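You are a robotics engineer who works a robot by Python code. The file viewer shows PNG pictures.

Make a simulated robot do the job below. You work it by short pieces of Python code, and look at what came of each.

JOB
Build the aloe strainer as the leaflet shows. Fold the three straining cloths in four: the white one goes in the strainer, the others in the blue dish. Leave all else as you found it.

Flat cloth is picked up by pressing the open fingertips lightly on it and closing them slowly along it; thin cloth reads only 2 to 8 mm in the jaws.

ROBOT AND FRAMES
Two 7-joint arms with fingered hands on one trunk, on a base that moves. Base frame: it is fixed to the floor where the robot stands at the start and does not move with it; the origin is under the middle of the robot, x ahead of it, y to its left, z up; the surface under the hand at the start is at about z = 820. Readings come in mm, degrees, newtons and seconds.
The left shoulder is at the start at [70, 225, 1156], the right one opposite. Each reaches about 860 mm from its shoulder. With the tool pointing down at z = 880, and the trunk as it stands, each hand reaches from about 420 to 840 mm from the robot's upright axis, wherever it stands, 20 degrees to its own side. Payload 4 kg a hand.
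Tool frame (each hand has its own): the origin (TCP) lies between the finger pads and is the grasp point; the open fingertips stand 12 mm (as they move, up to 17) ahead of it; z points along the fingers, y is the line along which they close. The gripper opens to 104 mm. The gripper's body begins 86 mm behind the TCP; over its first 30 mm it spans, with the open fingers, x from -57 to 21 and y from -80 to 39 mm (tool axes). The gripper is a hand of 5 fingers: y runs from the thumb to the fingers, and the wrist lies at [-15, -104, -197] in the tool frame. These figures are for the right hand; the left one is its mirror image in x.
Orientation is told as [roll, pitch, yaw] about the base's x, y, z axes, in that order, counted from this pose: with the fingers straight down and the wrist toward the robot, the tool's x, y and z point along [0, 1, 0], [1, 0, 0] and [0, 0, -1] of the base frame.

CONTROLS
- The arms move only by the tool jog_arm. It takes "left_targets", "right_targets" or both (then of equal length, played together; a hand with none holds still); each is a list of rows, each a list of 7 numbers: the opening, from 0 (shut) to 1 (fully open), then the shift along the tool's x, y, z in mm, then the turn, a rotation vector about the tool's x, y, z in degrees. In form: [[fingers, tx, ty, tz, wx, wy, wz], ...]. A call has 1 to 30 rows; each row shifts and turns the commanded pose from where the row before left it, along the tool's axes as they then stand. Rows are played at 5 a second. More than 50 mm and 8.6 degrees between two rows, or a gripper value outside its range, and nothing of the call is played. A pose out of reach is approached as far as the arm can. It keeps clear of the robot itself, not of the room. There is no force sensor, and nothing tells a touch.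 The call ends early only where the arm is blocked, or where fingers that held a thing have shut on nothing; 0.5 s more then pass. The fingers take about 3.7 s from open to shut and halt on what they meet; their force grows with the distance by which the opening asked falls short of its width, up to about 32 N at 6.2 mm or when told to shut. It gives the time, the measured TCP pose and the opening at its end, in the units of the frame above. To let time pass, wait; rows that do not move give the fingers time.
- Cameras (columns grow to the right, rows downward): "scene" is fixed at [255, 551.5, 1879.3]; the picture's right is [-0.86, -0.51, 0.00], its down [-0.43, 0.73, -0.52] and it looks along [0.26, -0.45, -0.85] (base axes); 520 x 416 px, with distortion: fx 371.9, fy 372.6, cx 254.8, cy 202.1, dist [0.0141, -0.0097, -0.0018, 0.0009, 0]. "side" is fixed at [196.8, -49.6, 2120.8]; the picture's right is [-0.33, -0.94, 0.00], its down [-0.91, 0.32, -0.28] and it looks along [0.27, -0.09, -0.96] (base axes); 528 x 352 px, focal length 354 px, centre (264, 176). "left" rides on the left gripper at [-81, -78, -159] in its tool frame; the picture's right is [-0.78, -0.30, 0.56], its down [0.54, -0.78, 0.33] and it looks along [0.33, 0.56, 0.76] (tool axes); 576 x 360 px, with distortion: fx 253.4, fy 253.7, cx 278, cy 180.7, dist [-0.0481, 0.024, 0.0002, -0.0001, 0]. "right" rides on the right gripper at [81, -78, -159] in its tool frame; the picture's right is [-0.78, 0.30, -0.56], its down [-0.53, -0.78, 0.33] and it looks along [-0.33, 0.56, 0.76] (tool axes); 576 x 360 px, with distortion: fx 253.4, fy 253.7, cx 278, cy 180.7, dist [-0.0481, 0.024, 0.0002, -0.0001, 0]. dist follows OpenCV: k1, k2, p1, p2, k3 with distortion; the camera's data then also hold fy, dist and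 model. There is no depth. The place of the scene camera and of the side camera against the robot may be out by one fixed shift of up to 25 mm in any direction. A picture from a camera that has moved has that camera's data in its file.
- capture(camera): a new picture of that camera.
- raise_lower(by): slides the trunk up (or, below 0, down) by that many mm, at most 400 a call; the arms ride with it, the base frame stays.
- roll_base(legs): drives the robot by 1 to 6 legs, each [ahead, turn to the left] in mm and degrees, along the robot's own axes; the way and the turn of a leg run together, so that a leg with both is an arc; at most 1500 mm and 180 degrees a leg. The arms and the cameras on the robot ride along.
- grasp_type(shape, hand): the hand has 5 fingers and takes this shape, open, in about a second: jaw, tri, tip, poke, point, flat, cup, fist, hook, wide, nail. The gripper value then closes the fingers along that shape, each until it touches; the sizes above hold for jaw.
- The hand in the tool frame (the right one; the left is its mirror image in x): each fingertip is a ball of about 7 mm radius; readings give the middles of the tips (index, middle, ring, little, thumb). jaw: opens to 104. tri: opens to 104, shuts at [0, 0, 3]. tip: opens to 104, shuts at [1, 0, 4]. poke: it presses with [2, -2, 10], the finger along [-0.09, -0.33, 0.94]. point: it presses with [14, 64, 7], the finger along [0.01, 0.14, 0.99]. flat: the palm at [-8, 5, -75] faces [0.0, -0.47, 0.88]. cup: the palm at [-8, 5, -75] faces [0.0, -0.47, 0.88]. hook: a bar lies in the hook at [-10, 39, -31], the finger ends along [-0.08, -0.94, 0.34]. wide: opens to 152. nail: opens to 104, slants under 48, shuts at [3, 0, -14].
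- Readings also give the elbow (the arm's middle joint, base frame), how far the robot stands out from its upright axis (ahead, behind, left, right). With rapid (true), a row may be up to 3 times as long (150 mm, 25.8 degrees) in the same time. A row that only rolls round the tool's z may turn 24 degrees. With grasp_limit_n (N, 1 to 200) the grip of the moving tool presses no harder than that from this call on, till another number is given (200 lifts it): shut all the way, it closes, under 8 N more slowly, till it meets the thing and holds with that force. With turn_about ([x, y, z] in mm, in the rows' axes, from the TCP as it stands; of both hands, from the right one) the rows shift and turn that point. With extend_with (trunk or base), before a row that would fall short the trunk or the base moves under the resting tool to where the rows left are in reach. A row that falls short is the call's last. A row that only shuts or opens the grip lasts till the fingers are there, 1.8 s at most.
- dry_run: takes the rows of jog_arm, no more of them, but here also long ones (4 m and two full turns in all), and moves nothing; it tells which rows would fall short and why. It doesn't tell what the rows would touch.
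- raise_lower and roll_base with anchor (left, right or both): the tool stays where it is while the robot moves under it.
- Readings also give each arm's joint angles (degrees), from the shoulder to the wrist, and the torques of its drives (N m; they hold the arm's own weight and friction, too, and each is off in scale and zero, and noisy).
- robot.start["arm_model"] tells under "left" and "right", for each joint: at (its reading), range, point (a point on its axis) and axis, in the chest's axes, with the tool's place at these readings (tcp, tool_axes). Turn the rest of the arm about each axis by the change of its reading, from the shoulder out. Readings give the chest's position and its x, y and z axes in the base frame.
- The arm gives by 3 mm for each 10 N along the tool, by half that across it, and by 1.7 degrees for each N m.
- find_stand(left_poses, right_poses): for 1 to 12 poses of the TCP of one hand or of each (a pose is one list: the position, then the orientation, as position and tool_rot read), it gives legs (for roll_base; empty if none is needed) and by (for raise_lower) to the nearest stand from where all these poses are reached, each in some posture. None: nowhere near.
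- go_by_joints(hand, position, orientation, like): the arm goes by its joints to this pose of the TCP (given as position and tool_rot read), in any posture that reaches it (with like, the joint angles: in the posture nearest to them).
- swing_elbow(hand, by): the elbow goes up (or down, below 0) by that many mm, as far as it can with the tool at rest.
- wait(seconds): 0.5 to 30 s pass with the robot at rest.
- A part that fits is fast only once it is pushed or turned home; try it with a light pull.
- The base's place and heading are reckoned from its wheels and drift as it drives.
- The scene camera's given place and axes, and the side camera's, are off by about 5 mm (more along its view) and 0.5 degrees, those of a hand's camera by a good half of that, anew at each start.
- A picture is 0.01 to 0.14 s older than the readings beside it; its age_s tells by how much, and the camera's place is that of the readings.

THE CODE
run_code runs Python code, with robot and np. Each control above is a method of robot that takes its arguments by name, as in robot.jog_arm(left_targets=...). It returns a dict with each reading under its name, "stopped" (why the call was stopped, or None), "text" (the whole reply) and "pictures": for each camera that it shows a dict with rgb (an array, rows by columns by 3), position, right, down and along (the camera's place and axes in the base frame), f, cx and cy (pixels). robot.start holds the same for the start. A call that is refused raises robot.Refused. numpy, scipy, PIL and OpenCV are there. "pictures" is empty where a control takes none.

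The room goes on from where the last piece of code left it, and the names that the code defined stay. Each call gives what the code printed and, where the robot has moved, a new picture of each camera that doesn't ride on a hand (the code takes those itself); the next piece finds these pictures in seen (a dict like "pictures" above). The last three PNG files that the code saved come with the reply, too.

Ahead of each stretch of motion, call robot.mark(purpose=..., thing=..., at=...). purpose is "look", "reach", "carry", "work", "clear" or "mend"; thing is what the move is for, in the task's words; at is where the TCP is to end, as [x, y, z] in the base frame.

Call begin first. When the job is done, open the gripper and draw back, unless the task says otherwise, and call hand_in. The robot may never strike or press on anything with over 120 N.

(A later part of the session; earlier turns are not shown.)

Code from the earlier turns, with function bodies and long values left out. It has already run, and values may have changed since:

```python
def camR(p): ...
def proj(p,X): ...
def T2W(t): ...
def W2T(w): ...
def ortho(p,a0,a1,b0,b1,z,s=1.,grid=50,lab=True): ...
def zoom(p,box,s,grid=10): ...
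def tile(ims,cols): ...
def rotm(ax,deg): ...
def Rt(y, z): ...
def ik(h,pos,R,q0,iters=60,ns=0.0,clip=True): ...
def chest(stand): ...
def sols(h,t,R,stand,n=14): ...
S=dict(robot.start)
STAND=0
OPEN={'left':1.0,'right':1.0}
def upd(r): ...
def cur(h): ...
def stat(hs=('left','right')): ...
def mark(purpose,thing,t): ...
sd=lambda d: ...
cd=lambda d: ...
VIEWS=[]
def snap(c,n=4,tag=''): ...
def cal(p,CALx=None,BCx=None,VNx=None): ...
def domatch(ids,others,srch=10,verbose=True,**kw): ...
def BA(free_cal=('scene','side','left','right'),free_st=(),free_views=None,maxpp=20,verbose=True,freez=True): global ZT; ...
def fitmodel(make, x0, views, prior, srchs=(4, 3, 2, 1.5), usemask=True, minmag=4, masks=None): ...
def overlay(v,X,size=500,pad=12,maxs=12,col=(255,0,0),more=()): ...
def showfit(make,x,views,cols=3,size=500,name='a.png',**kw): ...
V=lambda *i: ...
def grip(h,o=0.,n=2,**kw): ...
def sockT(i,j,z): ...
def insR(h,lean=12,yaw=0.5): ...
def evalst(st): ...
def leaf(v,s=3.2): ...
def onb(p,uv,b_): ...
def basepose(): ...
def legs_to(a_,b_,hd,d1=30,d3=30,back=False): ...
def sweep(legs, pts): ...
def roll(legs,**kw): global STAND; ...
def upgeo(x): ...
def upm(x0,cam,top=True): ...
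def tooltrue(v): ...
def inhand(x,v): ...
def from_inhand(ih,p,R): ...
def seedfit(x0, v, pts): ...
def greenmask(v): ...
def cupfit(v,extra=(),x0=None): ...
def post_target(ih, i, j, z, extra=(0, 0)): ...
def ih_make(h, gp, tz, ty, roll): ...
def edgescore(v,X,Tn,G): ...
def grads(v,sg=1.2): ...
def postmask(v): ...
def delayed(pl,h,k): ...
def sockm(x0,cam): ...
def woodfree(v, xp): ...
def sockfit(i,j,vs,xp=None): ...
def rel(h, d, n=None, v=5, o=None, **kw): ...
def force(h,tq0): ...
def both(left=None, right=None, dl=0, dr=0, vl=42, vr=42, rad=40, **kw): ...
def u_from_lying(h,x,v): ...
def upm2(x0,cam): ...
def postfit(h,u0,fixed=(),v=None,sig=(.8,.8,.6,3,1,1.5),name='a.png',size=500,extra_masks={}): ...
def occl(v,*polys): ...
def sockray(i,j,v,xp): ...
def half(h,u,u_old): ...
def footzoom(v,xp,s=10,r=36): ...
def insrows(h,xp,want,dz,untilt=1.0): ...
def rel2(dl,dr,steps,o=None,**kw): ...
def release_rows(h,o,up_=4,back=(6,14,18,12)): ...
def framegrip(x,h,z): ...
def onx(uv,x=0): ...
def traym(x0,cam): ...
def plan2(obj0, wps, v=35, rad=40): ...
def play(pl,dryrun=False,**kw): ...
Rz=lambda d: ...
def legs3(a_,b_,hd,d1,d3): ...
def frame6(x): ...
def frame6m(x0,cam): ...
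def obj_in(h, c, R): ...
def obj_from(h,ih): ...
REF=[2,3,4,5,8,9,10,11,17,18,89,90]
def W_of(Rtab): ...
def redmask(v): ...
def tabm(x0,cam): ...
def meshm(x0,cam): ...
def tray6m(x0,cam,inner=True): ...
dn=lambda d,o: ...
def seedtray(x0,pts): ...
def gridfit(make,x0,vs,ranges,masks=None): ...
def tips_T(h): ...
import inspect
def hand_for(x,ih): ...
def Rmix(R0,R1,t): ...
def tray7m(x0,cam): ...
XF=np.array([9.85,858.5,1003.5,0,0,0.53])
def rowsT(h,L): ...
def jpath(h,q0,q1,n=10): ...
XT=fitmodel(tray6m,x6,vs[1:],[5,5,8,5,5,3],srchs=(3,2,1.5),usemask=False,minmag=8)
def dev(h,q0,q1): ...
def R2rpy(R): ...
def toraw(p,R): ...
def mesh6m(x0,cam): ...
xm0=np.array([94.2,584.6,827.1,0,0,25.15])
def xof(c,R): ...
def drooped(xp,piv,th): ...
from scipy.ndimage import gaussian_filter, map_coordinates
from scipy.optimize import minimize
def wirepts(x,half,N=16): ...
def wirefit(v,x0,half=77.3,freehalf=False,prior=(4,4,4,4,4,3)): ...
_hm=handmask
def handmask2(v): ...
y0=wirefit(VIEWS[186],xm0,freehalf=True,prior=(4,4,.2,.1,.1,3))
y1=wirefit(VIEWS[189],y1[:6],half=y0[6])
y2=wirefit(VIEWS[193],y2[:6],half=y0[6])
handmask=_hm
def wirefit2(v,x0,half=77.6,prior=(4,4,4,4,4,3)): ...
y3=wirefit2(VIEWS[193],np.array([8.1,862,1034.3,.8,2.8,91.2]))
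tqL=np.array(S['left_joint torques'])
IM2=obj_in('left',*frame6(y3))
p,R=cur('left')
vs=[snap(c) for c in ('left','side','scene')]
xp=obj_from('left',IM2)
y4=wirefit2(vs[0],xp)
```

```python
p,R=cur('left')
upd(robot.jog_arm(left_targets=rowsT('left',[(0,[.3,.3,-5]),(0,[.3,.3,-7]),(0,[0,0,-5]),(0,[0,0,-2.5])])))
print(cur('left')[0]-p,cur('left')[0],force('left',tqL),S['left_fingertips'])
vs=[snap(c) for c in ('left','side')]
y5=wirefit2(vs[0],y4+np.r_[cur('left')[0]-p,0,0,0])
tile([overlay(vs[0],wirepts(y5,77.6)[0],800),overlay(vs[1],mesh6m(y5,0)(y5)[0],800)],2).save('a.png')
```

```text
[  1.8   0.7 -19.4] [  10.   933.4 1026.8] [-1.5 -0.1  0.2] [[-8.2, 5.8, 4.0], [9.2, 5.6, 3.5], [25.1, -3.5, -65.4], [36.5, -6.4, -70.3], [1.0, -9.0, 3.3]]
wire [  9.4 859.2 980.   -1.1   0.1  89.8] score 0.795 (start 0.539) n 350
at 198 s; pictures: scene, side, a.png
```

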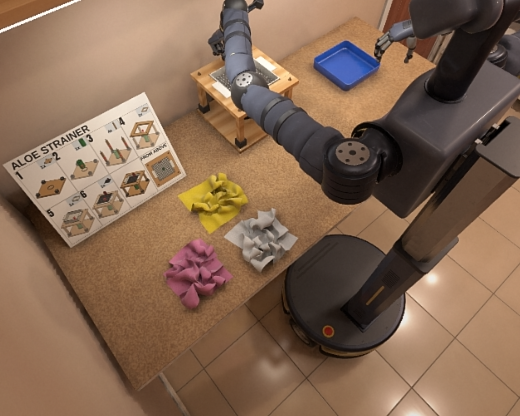

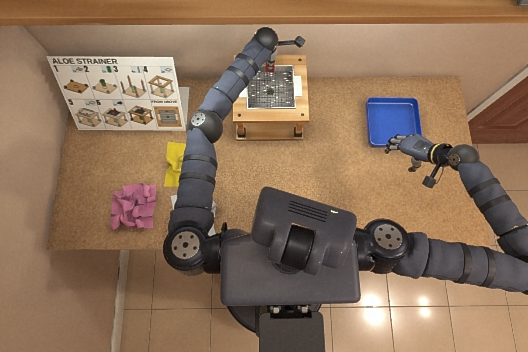

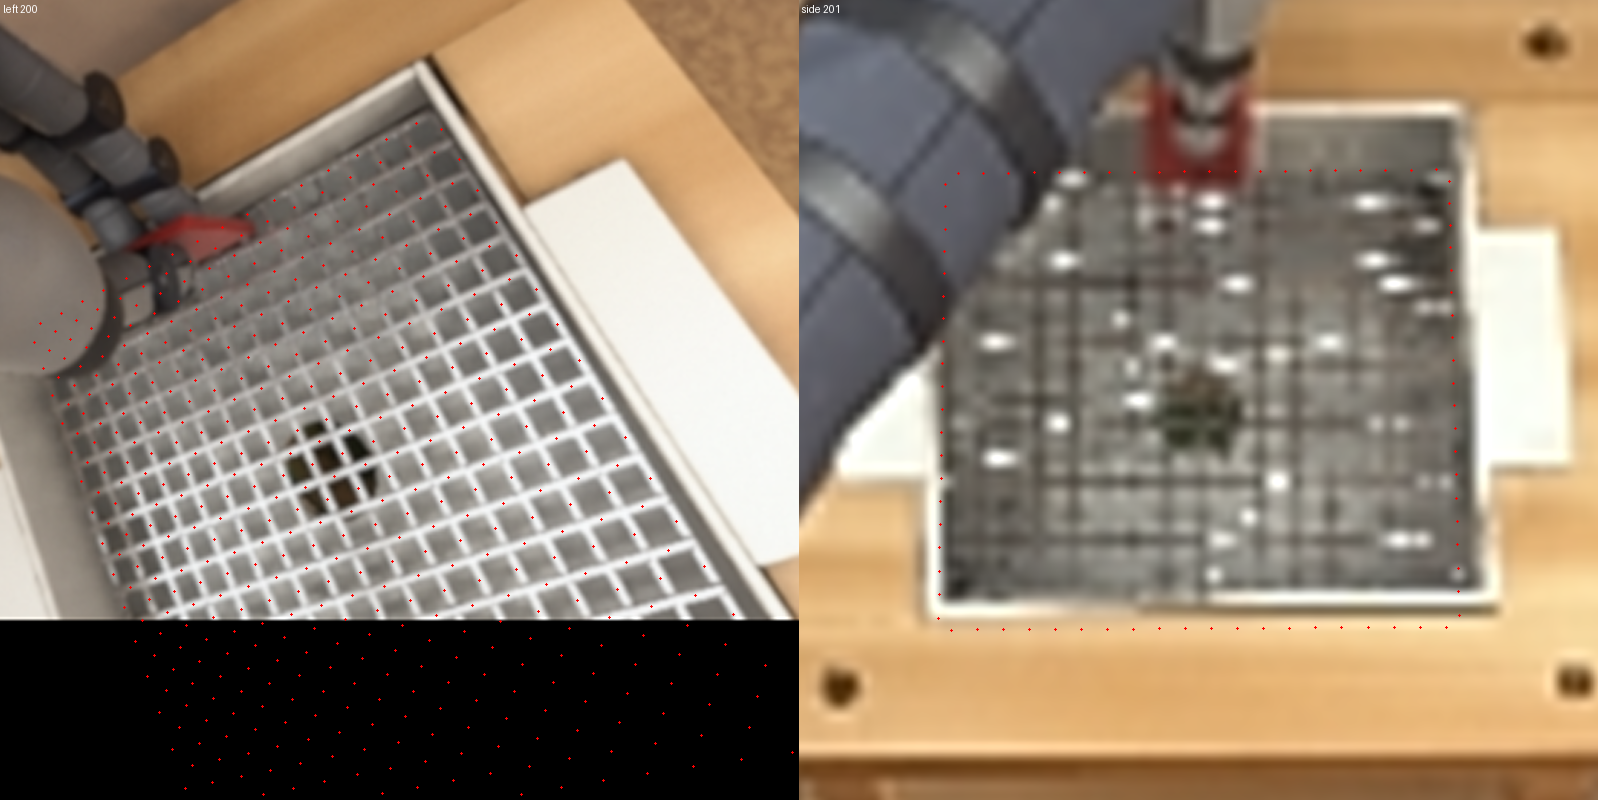

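```python
p,R=cur('left')
mark('clear','mesh',p+[0,-5,50])
upd(robot.jog_arm(left_targets=rowsT('left',[(.08,[0,0,-.5]),(.15,[0,0,0]),(.2,[0,0,3]),(.25,[0,-1,12]),(.3,[0,-2,20]),(.35,[0,-2,15])]))); OPEN['left']=.35
vs=[snap(c) for c in ('left','side','scene')]
y6=wirefit2(vs[0],y5)
tile([overlay(vs[0],wirepts(y6,77.6)[0],800),overlay(vs[1],mesh6m(y6,0)(y6)[0],800)],2).save('a.png')
# cloth views
tile([ortho(cal(VIEWS[i]),-650,-120,290,780,830,1.7,50) for i in (10,vs[2]['id'])],2).save('b.png')
print([v['id'] for v in vs])
```

```text
wire [  8.5 858.6 978.3   0.1  -0.   90.5] score 0.730 (start 0.598) n 433
[202, 203, 204]
at 201 s; pictures: scene, side, a.png, b.png
```

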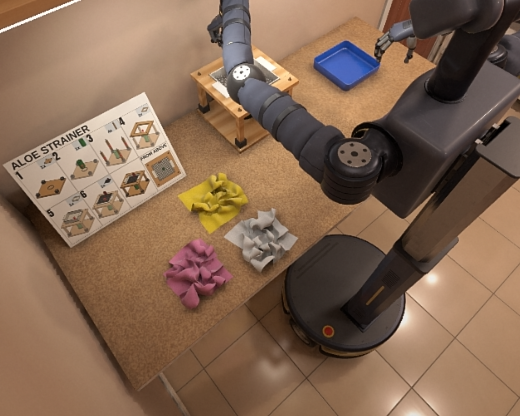

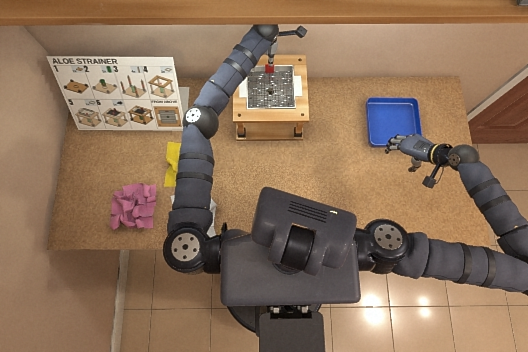

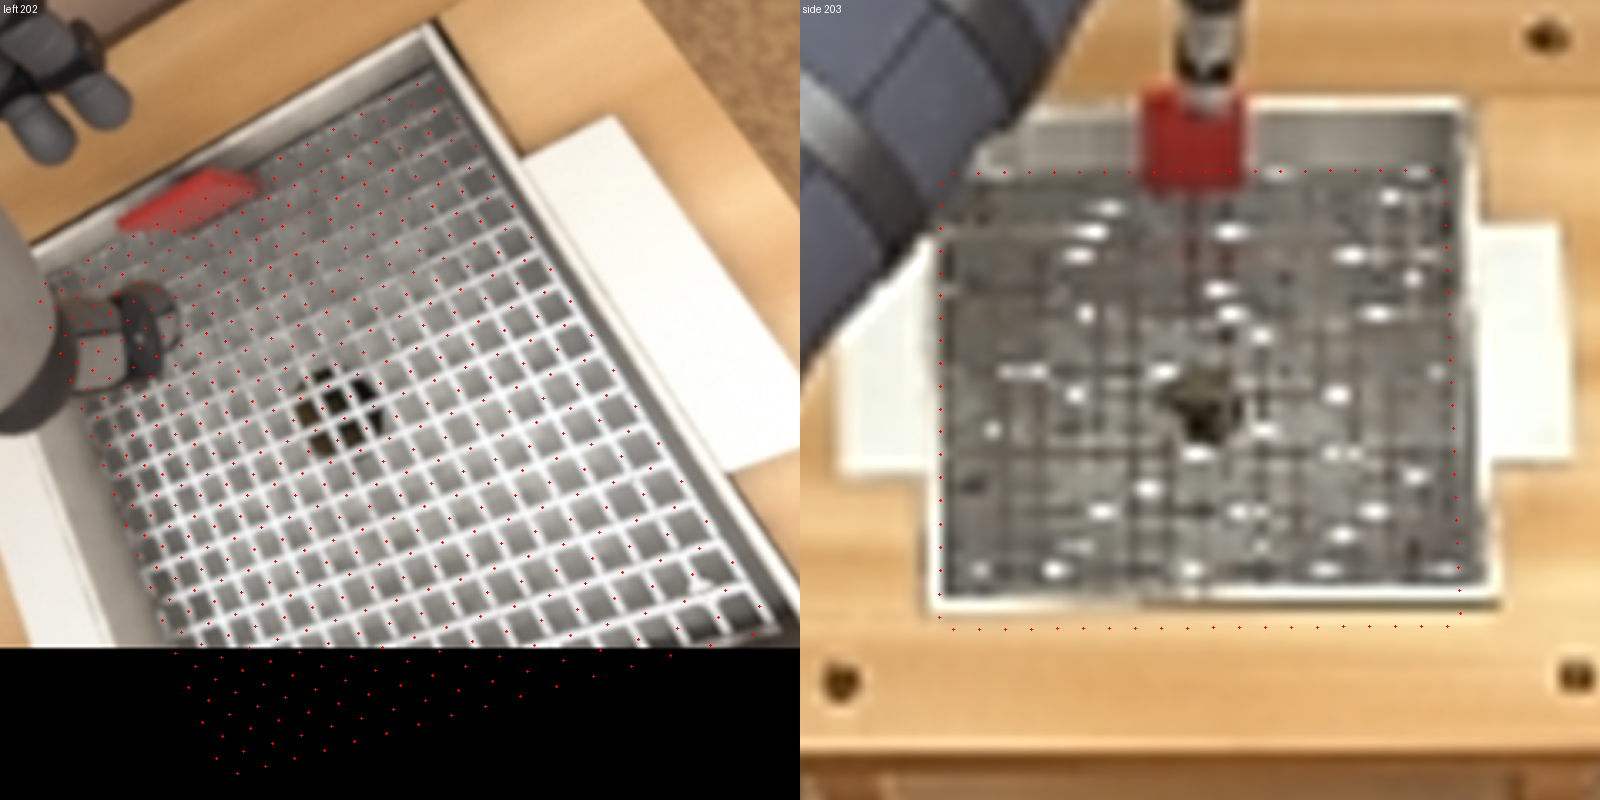

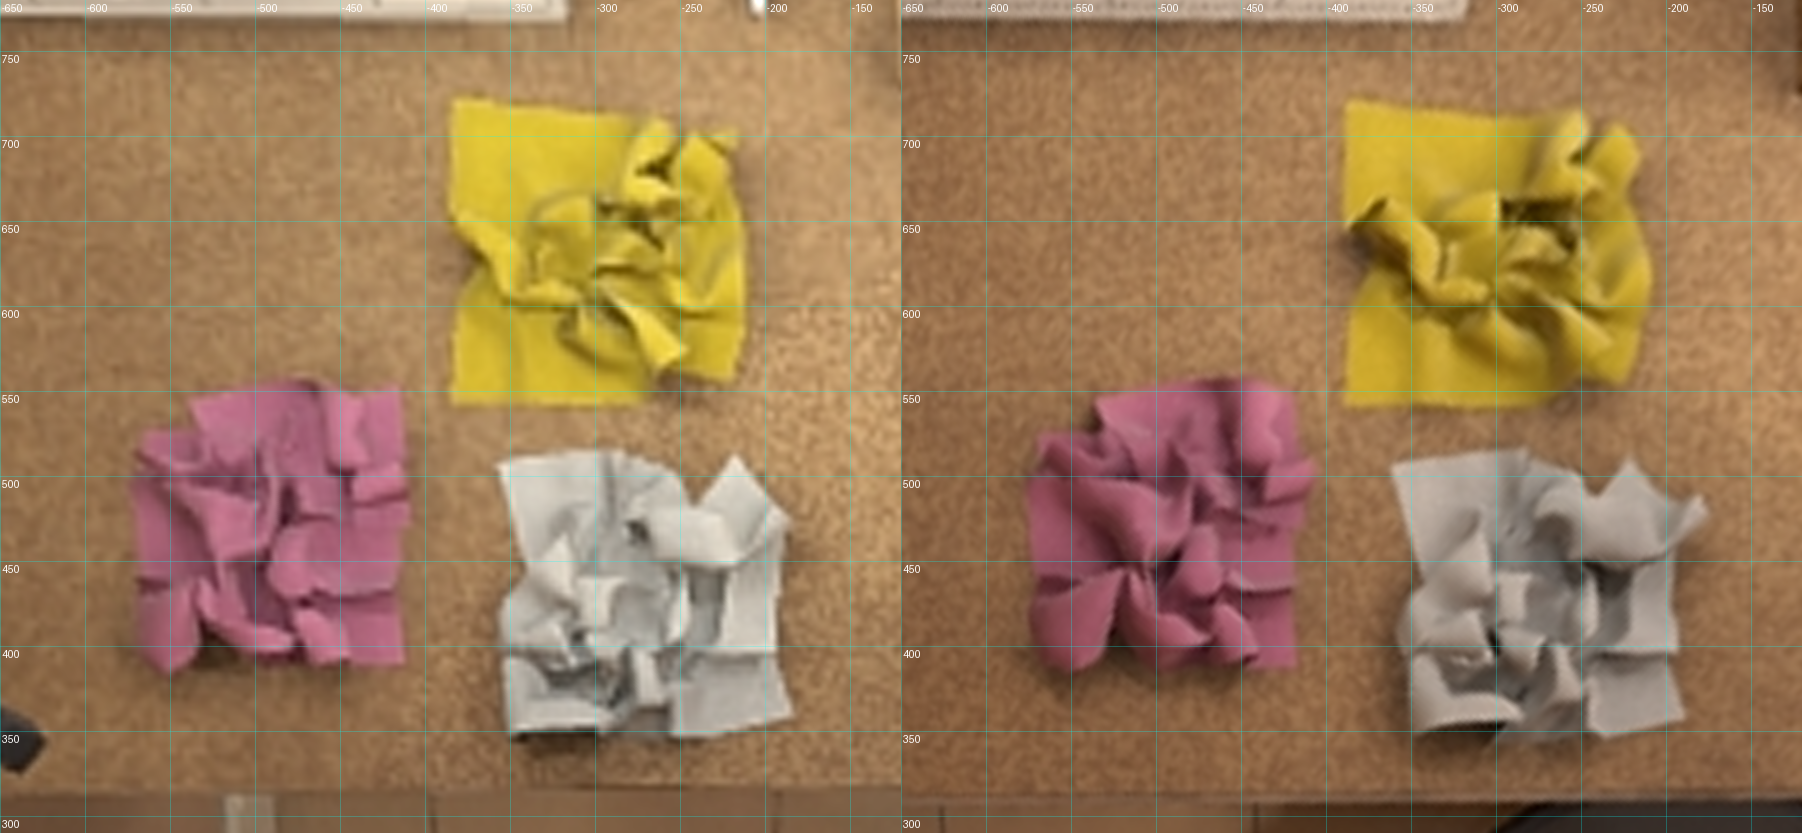

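```python
def viewsof(pt,cams=('left','right')):
    out=[]
    for v in VIEWS:
        if v['cam'] in cams and v['rgb'] is not None:
            q=cal(v); X=T2W(np.array(pt,float)); c=(X-q['position'])@camR(q).T
            if c[2]>0:
                uv=proj(q,X[None])[0]
                if np.hypot(c[0],c[1])<1.4*c[2] and 30<uv[0]<546 and 20<uv[1]<340: out.append((round(float(np.linalg.norm(c))),v['id'],v['cam'],np.round(uv).astype(int).tolist()))
    return sorted(out)
for n,pt in (('white',[-280,430,830]),('yellow',[-300,630,830]),('pink',[-500,475,830])): print(n,viewsof(pt)[:10])
tile([zoom(v,(0,0,576,360),1.6,0) for v in V(2,4,8,24)],2).save('a.png')
```

```text
white [(314, 24, 'left', [520, 146]), (518, 40, 'left', [33, 308])]
yellow [(350, 67, 'left', [104, 229]), (352, 62, 'left', [104, 228]), (373, 40, 'left', [144, 236]), (414, 2, 'left', [290, 228]), (415, 24, 'left', [396, 42]), (458, 25, 'right', [148, 23]), (545, 164, 'right', [169, 25]), (564, 4, 'left', [331, 243]), (636, 116, 'right', [258, 73]), (814, 114, 'right', [306, 57])]
pink [(328, 8, 'left', [510, 49]), (422, 24, 'left', [349, 213]), (535, 2, 'left', [197, 332]), (576, 67, 'left', [47, 162]), (578, 62, 'left', [48, 162]), (589, 40, 'left', [80, 173]), (658, 4, 'left', [257, 323])]
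at 201 s; pictures: a.png
```

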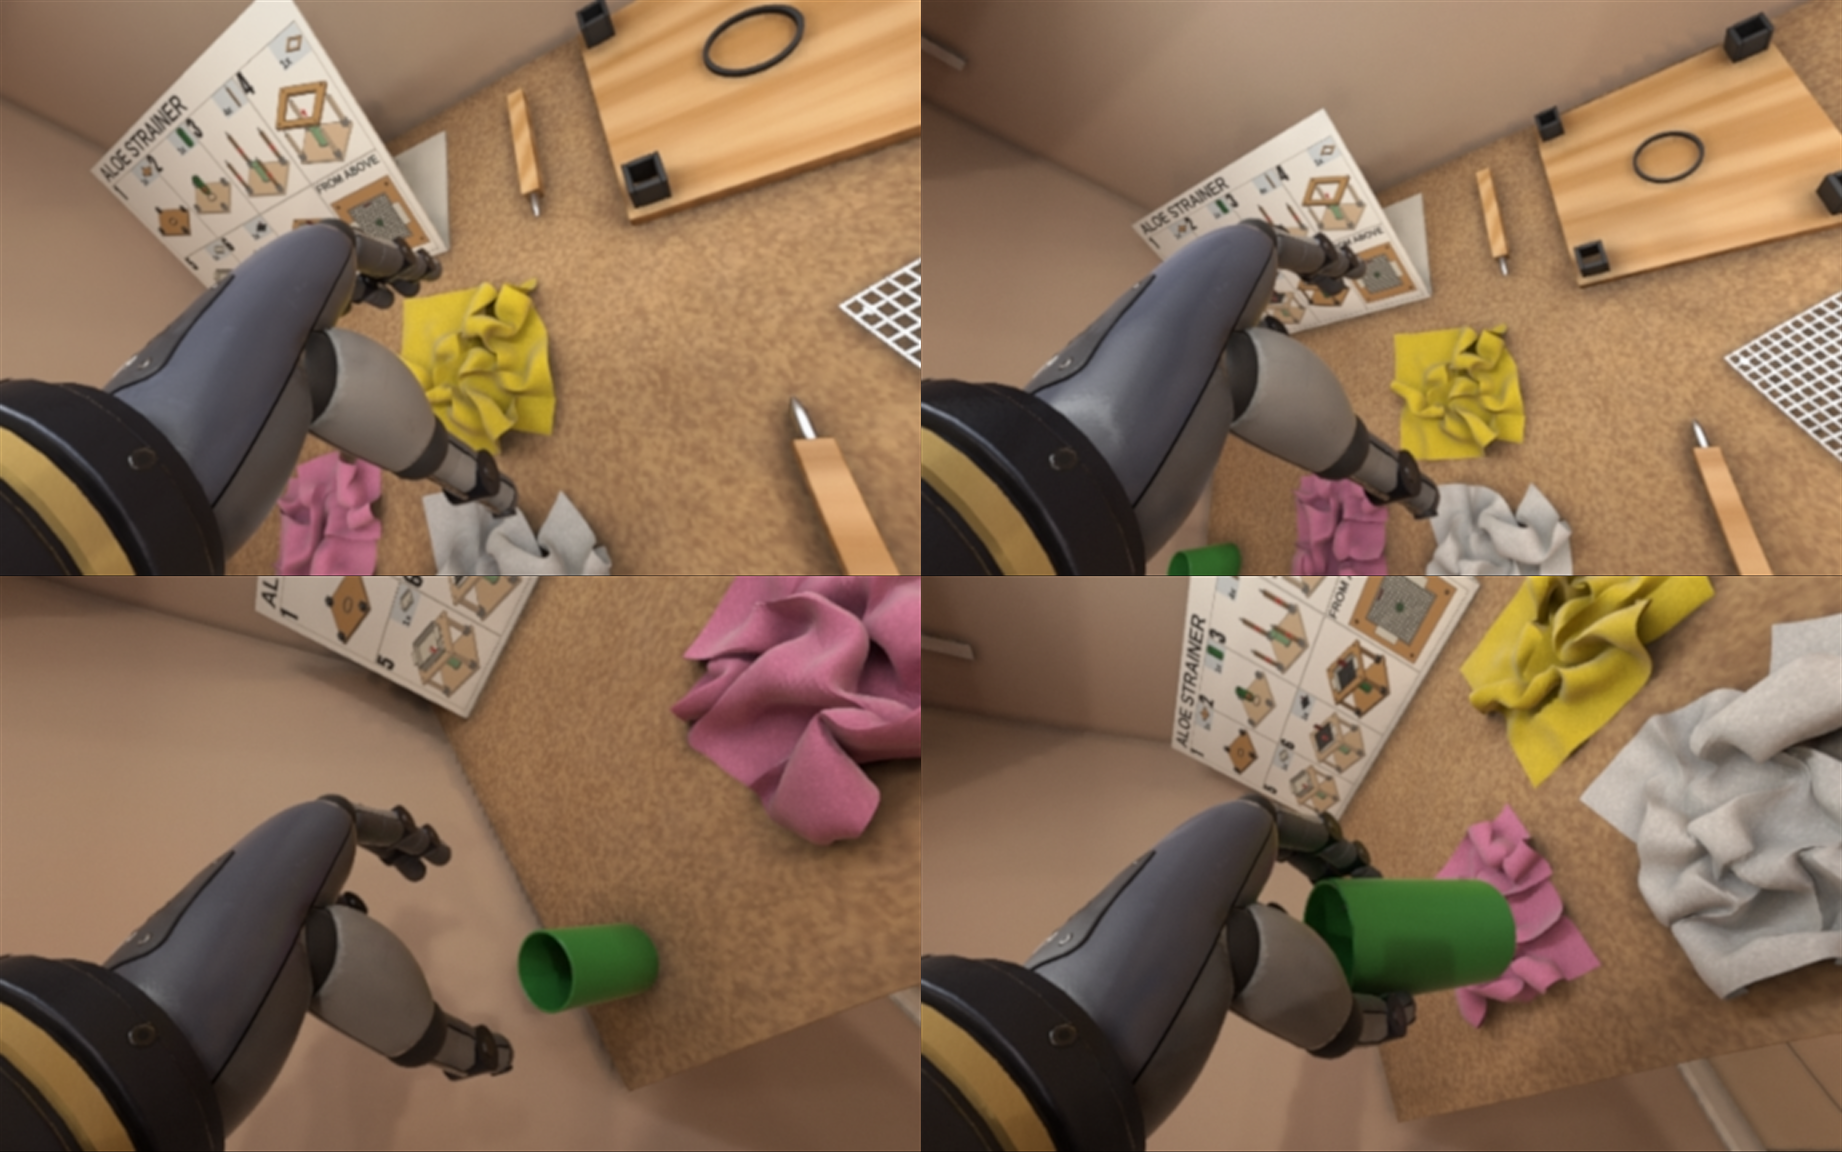

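```python
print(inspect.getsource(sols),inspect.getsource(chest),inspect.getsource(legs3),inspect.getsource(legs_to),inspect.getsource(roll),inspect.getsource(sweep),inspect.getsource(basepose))
print(S['stands out'],S['trunk travel left (down, up)'],basepose())
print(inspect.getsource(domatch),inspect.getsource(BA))
print(REF)
```

```text
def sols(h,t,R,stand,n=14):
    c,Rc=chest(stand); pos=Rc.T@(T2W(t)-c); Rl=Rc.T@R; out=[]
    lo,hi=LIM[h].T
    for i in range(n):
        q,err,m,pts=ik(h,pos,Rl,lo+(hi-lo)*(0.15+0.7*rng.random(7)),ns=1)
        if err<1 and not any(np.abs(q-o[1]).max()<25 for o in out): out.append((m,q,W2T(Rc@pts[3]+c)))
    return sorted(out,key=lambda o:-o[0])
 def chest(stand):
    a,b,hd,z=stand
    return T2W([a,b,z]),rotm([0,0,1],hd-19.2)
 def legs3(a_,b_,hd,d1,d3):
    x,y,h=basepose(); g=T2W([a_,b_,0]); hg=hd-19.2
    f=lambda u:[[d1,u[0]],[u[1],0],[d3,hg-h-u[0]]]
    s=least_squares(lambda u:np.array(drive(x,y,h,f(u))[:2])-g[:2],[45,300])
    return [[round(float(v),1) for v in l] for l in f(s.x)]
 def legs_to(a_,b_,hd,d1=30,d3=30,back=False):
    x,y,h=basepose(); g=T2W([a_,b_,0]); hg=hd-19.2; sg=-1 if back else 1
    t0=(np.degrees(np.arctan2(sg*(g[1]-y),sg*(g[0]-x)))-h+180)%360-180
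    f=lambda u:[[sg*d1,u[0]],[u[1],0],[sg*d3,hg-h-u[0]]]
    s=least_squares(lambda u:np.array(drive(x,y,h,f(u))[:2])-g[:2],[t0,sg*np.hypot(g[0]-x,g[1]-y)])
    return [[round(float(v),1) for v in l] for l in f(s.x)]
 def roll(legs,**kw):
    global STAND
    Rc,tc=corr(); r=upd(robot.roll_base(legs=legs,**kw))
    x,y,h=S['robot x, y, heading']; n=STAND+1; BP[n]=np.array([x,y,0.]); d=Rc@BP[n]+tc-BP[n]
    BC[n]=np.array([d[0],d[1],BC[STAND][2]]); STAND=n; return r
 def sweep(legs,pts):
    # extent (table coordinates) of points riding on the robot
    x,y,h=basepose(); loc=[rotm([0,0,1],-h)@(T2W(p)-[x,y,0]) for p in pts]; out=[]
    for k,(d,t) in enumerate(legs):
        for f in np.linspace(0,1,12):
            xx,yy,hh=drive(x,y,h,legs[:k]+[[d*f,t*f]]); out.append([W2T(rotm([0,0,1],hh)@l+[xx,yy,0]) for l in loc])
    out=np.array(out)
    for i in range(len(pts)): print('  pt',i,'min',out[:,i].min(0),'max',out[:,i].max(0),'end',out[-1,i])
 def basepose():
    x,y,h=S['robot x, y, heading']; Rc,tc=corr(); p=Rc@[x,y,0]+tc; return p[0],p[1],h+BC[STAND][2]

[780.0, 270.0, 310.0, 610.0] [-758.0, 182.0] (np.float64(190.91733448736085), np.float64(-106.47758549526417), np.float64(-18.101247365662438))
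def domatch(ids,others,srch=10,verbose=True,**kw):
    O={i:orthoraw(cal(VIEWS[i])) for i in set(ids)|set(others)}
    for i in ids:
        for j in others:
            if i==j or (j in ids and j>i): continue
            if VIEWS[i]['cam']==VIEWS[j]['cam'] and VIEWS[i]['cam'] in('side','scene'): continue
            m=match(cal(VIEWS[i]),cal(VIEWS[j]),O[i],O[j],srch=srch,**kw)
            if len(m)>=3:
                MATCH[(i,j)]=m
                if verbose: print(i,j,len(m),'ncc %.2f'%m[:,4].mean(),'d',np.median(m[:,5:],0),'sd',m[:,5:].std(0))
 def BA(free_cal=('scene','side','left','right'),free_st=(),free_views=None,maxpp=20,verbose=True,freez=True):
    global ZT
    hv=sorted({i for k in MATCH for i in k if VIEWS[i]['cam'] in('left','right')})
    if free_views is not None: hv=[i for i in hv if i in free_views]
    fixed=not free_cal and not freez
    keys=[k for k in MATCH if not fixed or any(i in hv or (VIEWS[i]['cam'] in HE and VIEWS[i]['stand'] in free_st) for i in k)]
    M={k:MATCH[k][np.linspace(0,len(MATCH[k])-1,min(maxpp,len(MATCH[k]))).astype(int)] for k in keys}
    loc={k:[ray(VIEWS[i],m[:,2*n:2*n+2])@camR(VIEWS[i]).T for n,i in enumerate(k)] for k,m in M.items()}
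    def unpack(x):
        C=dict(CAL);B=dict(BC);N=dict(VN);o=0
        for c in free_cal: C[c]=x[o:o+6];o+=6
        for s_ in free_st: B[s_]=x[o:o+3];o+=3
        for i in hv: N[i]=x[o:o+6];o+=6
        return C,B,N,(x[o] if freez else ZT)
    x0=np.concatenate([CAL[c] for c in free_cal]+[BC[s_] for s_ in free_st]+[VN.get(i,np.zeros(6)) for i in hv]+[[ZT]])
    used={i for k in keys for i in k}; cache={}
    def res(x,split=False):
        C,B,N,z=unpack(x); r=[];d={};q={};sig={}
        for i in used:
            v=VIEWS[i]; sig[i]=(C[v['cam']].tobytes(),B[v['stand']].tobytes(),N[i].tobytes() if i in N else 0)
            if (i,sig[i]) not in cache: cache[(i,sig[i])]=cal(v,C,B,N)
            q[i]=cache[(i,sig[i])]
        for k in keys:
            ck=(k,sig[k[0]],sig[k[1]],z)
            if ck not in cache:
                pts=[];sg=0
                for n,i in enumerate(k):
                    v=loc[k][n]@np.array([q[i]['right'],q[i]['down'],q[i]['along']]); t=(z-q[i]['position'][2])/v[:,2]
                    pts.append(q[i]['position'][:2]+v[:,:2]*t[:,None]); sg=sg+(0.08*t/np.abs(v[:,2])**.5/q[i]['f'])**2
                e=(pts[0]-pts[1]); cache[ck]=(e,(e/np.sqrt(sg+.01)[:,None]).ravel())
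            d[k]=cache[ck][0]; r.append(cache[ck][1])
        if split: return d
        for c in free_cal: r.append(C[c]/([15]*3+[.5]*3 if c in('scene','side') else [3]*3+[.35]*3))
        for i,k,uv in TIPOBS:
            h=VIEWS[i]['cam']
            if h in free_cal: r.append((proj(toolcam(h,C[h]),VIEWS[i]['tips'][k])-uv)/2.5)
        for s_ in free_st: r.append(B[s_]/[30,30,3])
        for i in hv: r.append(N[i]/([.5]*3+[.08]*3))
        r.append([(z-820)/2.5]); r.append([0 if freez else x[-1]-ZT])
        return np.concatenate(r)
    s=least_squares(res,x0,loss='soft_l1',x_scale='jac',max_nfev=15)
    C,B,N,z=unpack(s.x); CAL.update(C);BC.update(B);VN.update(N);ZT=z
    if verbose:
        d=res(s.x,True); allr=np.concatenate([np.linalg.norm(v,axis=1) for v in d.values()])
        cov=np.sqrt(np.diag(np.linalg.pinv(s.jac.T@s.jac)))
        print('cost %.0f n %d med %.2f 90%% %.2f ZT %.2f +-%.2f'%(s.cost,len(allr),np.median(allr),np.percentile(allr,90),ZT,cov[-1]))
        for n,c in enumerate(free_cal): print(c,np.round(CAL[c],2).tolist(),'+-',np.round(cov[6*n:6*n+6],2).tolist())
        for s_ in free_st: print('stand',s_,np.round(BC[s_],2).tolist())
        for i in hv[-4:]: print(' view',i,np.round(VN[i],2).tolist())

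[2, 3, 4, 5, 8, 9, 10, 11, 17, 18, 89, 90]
at 201 s; pictures: none, as the robot has not moved
```

```python
import time, itertools
def Ry_(yaw,tilt=0,side=0): return Rt([cd(yaw),sd(yaw),0],[0,0,-1])@rotm([1,0,0],-tilt)@rotm([0,1,0],side)
SEED={'left':np.array([55,25,-80,100,45,-60,40.]),'right':np.array([55,25,-80,100,45,-60,40.])}
def boxd(p): 
    d=np.abs(p-np.array([20,0,-30]))-np.array([115,145,170]); return np.linalg.norm(np.maximum(d,0))
def evalpose(h,t,R,st):
    c,Rc=chest(st); pos=Rc.T@(T2W(t)-c); Rl=Rc.T@R
    q,err,m,pts=ik(h,pos,Rl,SEED[h],ns=.6,iters=40)
    sx=1 if h=='right' else -1
    cl=min([boxd(pts[3]+(pts[5]-pts[3])*u)-50 for u in(0,.33,.66,1)]+[boxd(pts[1]+(pts[3]-pts[1])*.6)-55,boxd(pos+Rl@[81*sx,-78,-159])-25])
    return (m if err<1 else -err/5),cl,np.linalg.norm(pts[5]-pts[1]),q
def poses(C,al):
    f=np.array([-sd(al),cd(al),0]); r=np.array([cd(al),sd(al),0]); C=np.array([C[0],C[1],0.]); Z=np.array([0,0,1.]); R=Ry_(90+al)
    L=[('wL','left',[-345,487,832],Ry_(95)),('wR','right',[-221,470,832],Ry_(135)),('yL','left',[-372,570,832],Ry_(85)),('yR','right',[-240,580,832],Ry_(110))]
    for n,d,z in (('far',75,1110),('near',-75,965),('end',55,835)):
        L+=[(n+'L','left',C+f*d-r*125+Z*z,R),(n+'R','right',C+f*d+r*125+Z*z,R)]
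    L+=[('mid','right',C+Z*835,Ry_(180+al)),('tr1','right',[70,855,1130],Ry_(180)),('tr2','right',[-50,855,1000],Ry_(180)),('d1','right',[490,865,975],Ry_(90,15)),('d2','right',[490,740,845],Ry_(90))]
    return L
t0=time.time(); res=[]
for a_,b_,th in itertools.product((-60,-20,20,60),(130,170,210),(15,25,35)):
    st=(a_,b_,th,1230); al=th*.6
    C=(-40,585)
    ev=[(n,)+evalpose(h,np.array(t,float),R,st) for n,h,t,R in poses(C,al)]
    w=min(ev,key=lambda e:e[1]); wc=min(ev,key=lambda e:e[2]); wd=max(ev,key=lambda e:e[3])
    res.append((min(w[1],wc[2]/1.5),st,w[0],round(w[1]),wc[0],round(wc[2]),wd[0],round(wd[3])))
print(time.time()-t0)
for r in sorted(res,key=lambda r:-r[0])[:14]: print(r)
```

```text
4.2573325634002686
(np.float64(-3.1967436676383376), (60, 130, 15, 1230), 'tr2', -3, 'yR', 43, 'tr2', 641)
(np.float64(-7.832936329160084), (20, 130, 15, 1230), 'nearR', -8, 'yR', 55, 'tr2', 637)
(np.float64(-9.322931817782322), (60, 170, 15, 1230), 'nearR', -9, 'wR', 37, 'tr2', 611)
(np.float64(-11.597032924803198), (60, 130, 25, 1230), 'nearR', -12, 'yR', 67, 'tr2', 610)
(np.float64(-12.678684464941561), (-20, 130, 15, 1230), 'nearR', -13, 'yR', 68, 'tr2', 628)
(np.float64(-15.721357059336182), (60, 210, 15, 1230), 'nearL', -16, 'wR', 23, 'tr2', 573)
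(np.float64(-15.953392299694755), (-60, 130, 15, 1230), 'nearR', -16, 'yR', 83, 'tr1', 623)
(np.float64(-16.847628821271876), (20, 170, 15, 1230), 'nearR', -17, 'yR', 49, 'tr2', 598)
(np.float64(-17.50687396383501), (20, 130, 25, 1230), 'nearR', -18, 'yR', 79, 'tr2', 599)
(np.float64(-20.72621607884824), (60, 170, 25, 1230), 'nearR', -21, 'wR', 59, 'tr2', 572)
(np.float64(-21.560923138600593), (60, 130, 35, 1230), 'nearR', -22, 'endL', 85, 'tr2', 575)
(np.float64(-21.90939342667439), (-20, 130, 25, 1230), 'nearR', -22, 'nearL', 83, 'tr2', 591)
(np.float64(-22.195395106480436), (-60, 130, 35, 1230), 'nearR', -22, 'nearL', 36, 'd1', 586)
(np.float64(-22.785678360091403), (-60, 130, 25, 1230), 'nearR', -23, 'nearL', 66, 'tr1', 593)
at 201 s; pictures: none, as the robot has not moved
```

```python
for st,C,al in (((20,140,20,1260),(-50,590),10),((0,130,25,1260),(-60,600),15),((0,60,10,1260),(-20,520),0)):
    print(st)
    for n,h,t,R in poses(C,al):
        m,cl,d,q=evalpose(h,np.array(t,float),R,st); print('  %-6s m %4.0f clear %4.0f dist %4.0f'%(n,m,cl,d),np.round(q).astype(int))
```

```text
(20, 140, 20, 1260)
  wL     m   27 clear  193 dist  368 [ 37  61 -73 117  22 -50  58]
  wR     m   32 clear   64 dist  432 [ 42   9 -87 102   9 -80  67]
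  yL     m   45 clear  179 dist  448 [ 47  53 -75  99  43 -41  31]
  yR     m   26 clear   58 dist  503 [ 48   3 -81  84  11 -83  79]
  farL   m   27 clear  141 dist  412 [ 87  26 -78 107  56 -88  68]
  farR   m   18 clear  191 dist  327 [ 82  58 -71 126  58 -93  73]
  nearL  m    9 clear  109 dist  284 [ 62  33 -86 135  28 -96  85]
  nearR  m  -10 clear  101 dist  237 [ 49  61 -77 144  23 -97  92]
  endL   m   44 clear  113 dist  452 [ 47  24 -77  98  18 -71  66]
  endR   m   29 clear  175 dist  380 [ 38  52 -71 115  16 -71  79]
  mid    m   43 clear  163 dist  439 [ 56  44 -87 101  80 -41 -31]
  tr1    m   29 clear  165 dist  592 [ 86  40 -65  52 105 -86 -58]
  tr2    m   41 clear  136 dist  610 [ 76  25 -67  43 100 -71 -59]
  d1     m   59 clear  222 dist  537 [ 43  88 -64  73  84 -18  13]
  d2     m   56 clear  223 dist  511 [ 27  91 -71  82  76 -11  29]
(0, 130, 25, 1260)
  wL     m   30 clear  174 dist  384 [ 41  51 -75 114  23 -54  54]
  wR     m   34 clear   86 dist  405 [ 41  17 -85 109   8 -81  69]
  yL     m   50 clear  160 dist  465 [ 50  43 -76  94  43 -44  29]
  yR     m   30 clear   79 dist  475 [ 46  12 -79  92  11 -85  81]
  farL   m   27 clear  124 dist  442 [ 88  16 -79 100  55 -88  71]
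  farR   m   20 clear  202 dist  336 [ 75  66 -63 124  59 -88  63]
  nearL  m   16 clear  114 dist  320 [ 64  22 -87 127  29 -99  87]
  nearR  m   -9 clear  134 dist  237 [ 41  76 -68 144  25 -82  86]
  endL   m   38 clear   91 dist  479 [ 49  15 -79  91  17 -73  67]
  endR   m   31 clear  190 dist  387 [ 37  60 -69 113  19 -63  76]
  mid    m   44 clear  176 dist  442 [ 56  51 -86 100  90 -41 -42]
  tr1    m   28 clear  180 dist  586 [ 85  50 -64  55 107 -87 -59]
  tr2    m   44 clear  155 dist  597 [ 74  36 -66  50 102 -71 -59]
  d1     m   43 clear  223 dist  552 [ 17  95 -48  68 121 -11 -16]
  d2     m   49 clear  222 dist  527 [-15  98 -45  77  37   4  80]
(0, 60, 10, 1260)
  wL     m   32 clear  195 dist  390 [ 38  62 -71 112  23 -51  63]
  wR     m   28 clear   63 dist  480 [ 48   5 -85  90  19 -67  55]
  yL     m   51 clear  182 dist  471 [ 47  55 -72  93  44 -40  34]
  yR     m   17 clear   49 dist  561 [ 53  -6 -81  65  18 -68  68]
  farL   m   28 clear  148 dist  410 [ 85  30 -75 108  56 -87  64]
  farR   m   20 clear  183 dist  338 [ 85  52 -75 124  57 -94  76]
  nearL  m    8 clear  119 dist  279 [ 59  39 -82 136  28 -93  80]
  nearR  m   -5 clear   90 dist  237 [  52   53  -79  144   23 -102   94]
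  endL   m   46 clear  122 dist  450 [ 47  28 -76  98  20 -68  64]
  endR   m   32 clear  164 dist  389 [ 39  47 -72 112  15 -74  79]
  mid    m   46 clear  154 dist  450 [ 57  40 -87  98  79 -42 -28]
  tr1    m  -95 clear   41 dist  641 [ 114  -23  -64    2   96 -101 -132]
  tr2    m  -31 clear  127 dist  587 [ 73  21 -66  55  97 -76 -58]
  d1     m   25 clear  176 dist  632 [ 67  49 -57  27  91 -34 -28]
  d2     m   49 clear  196 dist  595 [ 50  62 -67  51  89 -32  -7]
at 201 s; pictures: none, as the robot has not moved
```

```python
def poses(C,al):
    f=np.array([-sd(al),cd(al),0]); r=np.array([cd(al),sd(al),0]); C=np.array([C[0],C[1],0.]); Z=np.array([0,0,1.]); R=Ry_(90+al)
    L=[('wL','left',[-345,487,832],Ry_(95)),('wR','right',[-221,470,832],Ry_(135)),('yL','left',[-372,570,832],Ry_(85)),('yR','right',[-240,580,832],Ry_(110)),('pL','left',[-530,520,832],Ry_(100)),('pR','right',[-432,530,832],Ry_(115))]
    for n,d,z in (('far',75,1110),('near',-75,965),('end',55,835)):
        L+=[(n+'L','left',C+f*d-r*125+Z*z,R),(n+'R','right',C+f*d+r*125+Z*z,R)]
    L+=[('mid','right',C+Z*835,Ry_(180+al)),('tr1','right',[9,915,1130],Ry_(90)),('tr2','right',[9,800,1000],Ry_(90)),('d1','right',[490,865,975],Ry_(90,15)),('d2','right',[490,740,845],Ry_(90))]
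    return L
res=[]
for a_,b_,th,z in itertools.product((-100,-60,-20,20),(70,100,130),(15,22,30),(1260,)):
    st=(a_,b_,th,z)
    for C,al in (((-60,605),10),((-20,615),0),((-90,590),20)):
        ev=[(n,)+evalpose(h,np.array(t,float),R,st) for n,h,t,R in poses(C,al)]
        e2=sorted(ev,key=lambda e:e[1]); wc=min(ev,key=lambda e:e[2])
        res.append((round(min(e2[0][1],wc[2]/1.5),1),st,C,al,[(e[0],round(e[1])) for e in e2[:3]],wc[0],round(wc[2]),[(e[0],round(e[3])) for e in ev if e[3]>590]))
for r in sorted(res,key=lambda r:-r[0])[:14]: print(r)
```

```text
(np.float64(6.4), (-60, 70, 22, 1260), (-90, 590), 20, [('nearR', 6), ('pR', 8), ('nearL', 12)], 'pR', 36, [('pR', 591), ('tr1', 603), ('d1', 637), ('d2', 606)])
(np.float64(3.3), (-60, 70, 22, 1260), (-60, 605), 10, [('nearR', 3), ('pR', 8), ('d1', 19)], 'pR', 36, [('pR', 591), ('tr1', 603), ('d1', 637), ('d2', 606)])
(np.float64(2.5), (-20, 70, 30, 1260), (-90, 590), 20, [('nearR', 2), ('d1', 8), ('pR', 11)], 'pR', 44, [('pR', 598), ('d1', 608)])
(np.float64(1.0), (-100, 100, 22, 1260), (-90, 590), 20, [('nearR', 1), ('d2', 3), ('nearL', 4)], 'pR', 44, [('d1', 639), ('d2', 613)])
(np.float64(1.0), (-60, 100, 22, 1260), (-90, 590), 20, [('nearR', 1), ('nearL', 7), ('pR', 8)], 'pR', 32, [('d1', 614)])
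(np.float64(0.2), (-60, 70, 22, 1260), (-20, 615), 0, [('nearR', 0), ('pR', 8), ('endL', 17)], 'pR', 36, [('pR', 591), ('tr1', 603), ('d1', 637), ('d2', 606)])
(np.float64(-0.5), (-100, 130, 15, 1260), (-90, 590), 20, [('nearR', -1), ('nearL', 0), ('pR', 8)], 'pR', 22, [('d1', 624), ('d2', 597)])
(np.float64(-1.0), (-20, 70, 30, 1260), (-60, 605), 10, [('nearR', -1), ('d1', 8), ('pR', 11)], 'pR', 44, [('pR', 598), ('d1', 608)])
(np.float64(-1.1), (-100, 100, 15, 1260), (-60, 605), 10, [('d1', -1), ('nearR', 2), ('pR', 8)], 'pR', 27, [('tr1', 594), ('d1', 641), ('d2', 617)])
(np.float64(-1.1), (-100, 100, 15, 1260), (-90, 590), 20, [('d1', -1), ('nearL', 1), ('nearR', 5)], 'pR', 27, [('tr1', 594), ('d1', 641), ('d2', 617)])
(np.float64(-1.3), (-100, 100, 15, 1260), (-20, 615), 0, [('nearR', -1), ('d1', -1), ('pR', 8)], 'pR', 27, [('tr1', 594), ('d1', 641), ('d2', 617)])
(np.float64(-1.3), (20, 100, 30, 1260), (-90, 590), 20, [('nearR', -1), ('pR', -1), ('nearL', 20)], 'pR', 30, [('pR', 623)])
(np.float64(-2.8), (-60, 130, 15, 1260), (-90, 590), 20, [('pR', -3), ('nearR', 0), ('nearL', 0)], 'pR', 16, [('pR', 593), ('d1', 598)])
(np.float64(-3.1), (-100, 100, 22, 1260), (-60, 605), 10, [('nearR', -3), ('d2', 3), ('d1', 14)], 'pR', 44, [('d1', 639), ('d2', 613)])
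at 201 s; pictures: none, as the robot has not moved
```

```python
for st,C,al in (((-10,60,15,1260),(-55,580),8),((-30,40,14,1260),(-50,575),6)):
    print(st)
    for n,h,t,R in poses(C,al):
        s2=st
        if n[0] in 'td': s2=(st[0]-170*sd(st[2]),st[1]+170*cd(st[2]),st[2],st[3])
        m,cl,d,q=evalpose(h,np.array(t,float),R,s2); print('  %-6s m %4.0f clear %4.0f dist %4.0f'%(n,m,cl,d),np.round(q).astype(int))
legs=legs_to(-25,45,14,d1=40,d3=50,back=True); print(legs)
pL=cur('left')[0];pR=cur('right')[0]
sweep(legs,[pL,pL+[0,50,40],pL+[85,-45,170],pR,W2T(np.array(S['right_elbow']))])
```

```text
(-10, 60, 15, 1260)
  wL     m   35 clear  180 dist  402 [ 41  54 -72 109  25 -54  58]
  wR     m   35 clear   80 dist  456 [ 47  12 -84  97  17 -69  58]
  yL     m   55 clear  167 dist  484 [ 50  47 -73  89  44 -43  32]
  yR     m   25 clear   65 dist  537 [ 52   2 -79  74  17 -72  70]
  pL     m   60 clear  193 dist  502 [ 47  61 -71  84  52 -35  31]
  pR     m  -41 clear   30 dist  637 [ 57 -23 -81  21  19 -55  65]
  farL   m   29 clear  133 dist  468 [ 85  22 -75  93  53 -86  61]
  farR   m   28 clear  181 dist  401 [ 80  51 -69 110  56 -87  61]
  nearL  m   20 clear  140 dist  337 [ 63  31 -82 124  31 -92  80]
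  nearR  m    6 clear  144 dist  268 [ 51  60 -71 138  30 -87  81]
  endL   m   43 clear  105 dist  501 [ 51  20 -76  84  22 -66  62]
  endR   m   44 clear  163 dist  441 [ 44  46 -70 100  23 -64  69]
  mid    m   60 clear  150 dist  502 [ 59  37 -84  84  94 -46 -48]
  tr1    m   28 clear  167 dist  481 [ 84  42 -69  90  53 -87  58]
  tr2    m   27 clear  176 dist  372 [ 64  50 -71 116  39 -88  77]
  d1     m   42 clear  223 dist  526 [ 25  95 -55  77 122 -11 -22]
  d2     m   49 clear  222 dist  509 [-12  98 -46  82  40   6  68]
(-30, 40, 14, 1260)
  wL     m   36 clear  173 dist  410 [ 42  51 -72 108  24 -56  59]
  wR     m   37 clear   87 dist  456 [ 48  14 -83  97  20 -66  55]
  yL     m   57 clear  161 dist  492 [ 51  44 -73  87  43 -44  33]
  yR     m   27 clear   70 dist  538 [ 52   4 -78  73  18 -70  68]
  pL     m   60 clear  189 dist  502 [ 47  59 -70  84  49 -37  34]
  pR     m  -36 clear   31 dist  637 [ 58 -23 -80  21  21 -54  62]
  farL   m   30 clear  126 dist  487 [ 85  18 -75  88  53 -85  59]
  farR   m   29 clear  183 dist  409 [ 79  52 -67 108  56 -86  59]
  nearL  m   24 clear  134 dist  356 [ 64  28 -82 120  31 -91  78]
  nearR  m    7 clear  157 dist  275 [ 51  63 -69 137  31 -85  79]
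  endL   m   39 clear   97 dist  518 [ 52  16 -76  79  22 -65  61]
  endR   m   45 clear  167 dist  448 [ 44  48 -69  99  24 -62  68]
  mid    m   61 clear  153 dist  509 [ 59  38 -84  82  97 -47 -51]
  tr1    m   30 clear  165 dist  500 [ 84  41 -68  85  53 -85  53]
  tr2    m   30 clear  177 dist  389 [ 64  50 -69 113  40 -85  72]
  d1     m   45 clear  223 dist  552 [ 43  89 -65  69 119 -18 -25]
  d2     m   27 clear  223 dist  532 [ 44  92 -90  75 137 -11 -38]
[[-40.0, -30.3], [-95.7, 0.0], [-50.0, 43.2]]
  pt 0 min [-212.2  723.2 1076.5] max [ 362.7  927.8 1076.5] end [-212.2  733.1 1076.5]
  pt 1 min [-223.4  766.4 1116.5] max [ 387.9  977.8 1116.5] end [-223.4  781.9 1116.5]
  pt 2 min [-119.3  641.4 1246.5] max [ 413.4  882.8 1246.5] end [-119.3  708.2 1246.5]
  pt 3 min [ 266.3  214.9 1037.5] max [ 541.8  579.4 1037.5] end [ 266.3  485.2 1037.5]
  pt 4 min [ 450.6 -188.1 1292. ] max [ 584.8  208.9 1292. ] end [ 509.7  161.  1292. ]
at 201 s; pictures: none, as the robot has not moved
```

```python
mark('reach','white straining cloth',[-212,733,1076])
r=roll(legs); stat()
vs=[snap(c) for c in ('left','right','side','scene')]
ids=[v['id'] for v in vs]; print(ids)
domatch(ids[:2],REF+ids[2:],srch=25)
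BA(free_cal=(),freez=False,free_st=(STAND,),free_views=ids[:2])
stat()
tile([zoom(v,(0,0,576,360),1.6,0) for v in vs[:2]],2).save('a.png')
```

```text
left T [-213.8  735.7 1076.6] xyz [[-0.965, -0.261, -0.029], [-0.25, 0.946, -0.204], [0.081, -0.19, -0.978]] w 33.1 q [87, 1, -73, 41, 60, -78, 40] elb [-325.0, 375.0, 1250.0]
right T [ 265.2  487.9 1037.7] xyz [[-0.527, -0.85, 0.0], [-0.85, 0.527, 0.007], [-0.006, 0.004, -1.0]] w 75.2 q [71, 107, -81, 124, 111, -47, -37] elb [505.0, 163.0, 1292.0]
t 206.1 chest [42.5, 12.9, 1263.4] base [44.9, 8.2, -5.4]
[205, 206, 207, 208]
205 2 31 ncc 0.97 d [-0.9 -3.1] sd [0.3 0.2]
205 3 3 ncc 0.96 d [-1.  -2.8] sd [0.1 0. ]
205 4 31 ncc 0.96 d [-0.9 -3.1] sd [0.3 0.2]
205 5 22 ncc 0.95 d [-0.9 -3. ] sd [0.1 0.1]
205 8 6 ncc 0.92 d [-1.  -4.5] sd [0.1 0.1]
205 9 4 ncc 0.94 d [-0.8 -2.9] sd [0.1 0.1]
205 10 42 ncc 0.85 d [-1.  -3.4] sd [0.2 0.6]
205 11 44 ncc 0.88 d [-0.9 -3.2] sd [0.2 0.6]
205 17 44 ncc 0.85 d [-1.  -3.3] sd [0.2 0.6]
205 18 45 ncc 0.88 d [-0.9 -3.3] sd [0.2 0.6]
205 207 41 ncc 0.84 d [-1.1 -3.2] sd [0.3 0.5]
205 208 29 ncc 0.90 d [-1.  -3.9] sd [0.2 0.5]
206 2 30 ncc 0.88 d [-1.2 -2.3] sd [0.2 0.2]
206 3 25 ncc 0.96 d [-1.  -1.7] sd [0.3 0.1]
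206 4 33 ncc 0.89 d [-1.2 -2.3] sd [0.3 0.2]
206 5 42 ncc 0.95 d [-1.1 -1.8] sd [0.3 0.3]
206 9 19 ncc 0.93 d [-1.  -2.2] sd [0.3 0.3]
206 10 51 ncc 0.85 d [-1.1 -2.3] sd [0.4 0.4]
206 11 52 ncc 0.87 d [-1.  -2.3] sd [0.4 0.3]
206 17 46 ncc 0.84 d [-1.1 -2.1] sd [0.3 0.4]
206 18 48 ncc 0.87 d [-1.  -2.3] sd [0.4 0.3]
206 89 56 ncc 0.93 d [-0.6 -1.9] sd [0.3 0.4]
206 90 19 ncc 0.88 d [-1.  -1.6] sd [0.3 0.1]
206 207 83 ncc 0.85 d [-0.9 -2.1] sd [0.4 0.3]
206 208 52 ncc 0.89 d [-0.7 -2.1] sd [0.4 0.2]
cost 79 n 451 med 0.14 90% 0.32 ZT 819.91 +-1.00
stand 3 [5.15, -2.88, 0.42]
 view 205 [-0.13, -0.33, -0.11, 0.05, -0.02, 0.04]
 view 206 [0.09, 0.33, -0.23, -0.04, -0.1, 0.0]
left T [-214.8  732.4 1076.6] xyz [[-0.964, -0.263, -0.029], [-0.252, 0.946, -0.204], [0.081, -0.19, -0.978]] w 33.1 q [87, 1, -73, 41, 60, -78, 40] elb [-325.0, 375.0, 1250.0]
right T [ 264.8  485.6 1037.7] xyz [[-0.525, -0.851, 0.0], [-0.851, 0.525, 0.007], [-0.006, 0.004, -1.0]] w 75.2 q [71, 107, -81, 124, 111, -47, -37] elb [505.0, 163.0, 1292.0]
t 206.1 chest [42.5, 12.9, 1263.4] base [44.9, 8.2, -5.4]
at 206 s; pictures: scene, side, a.png
```

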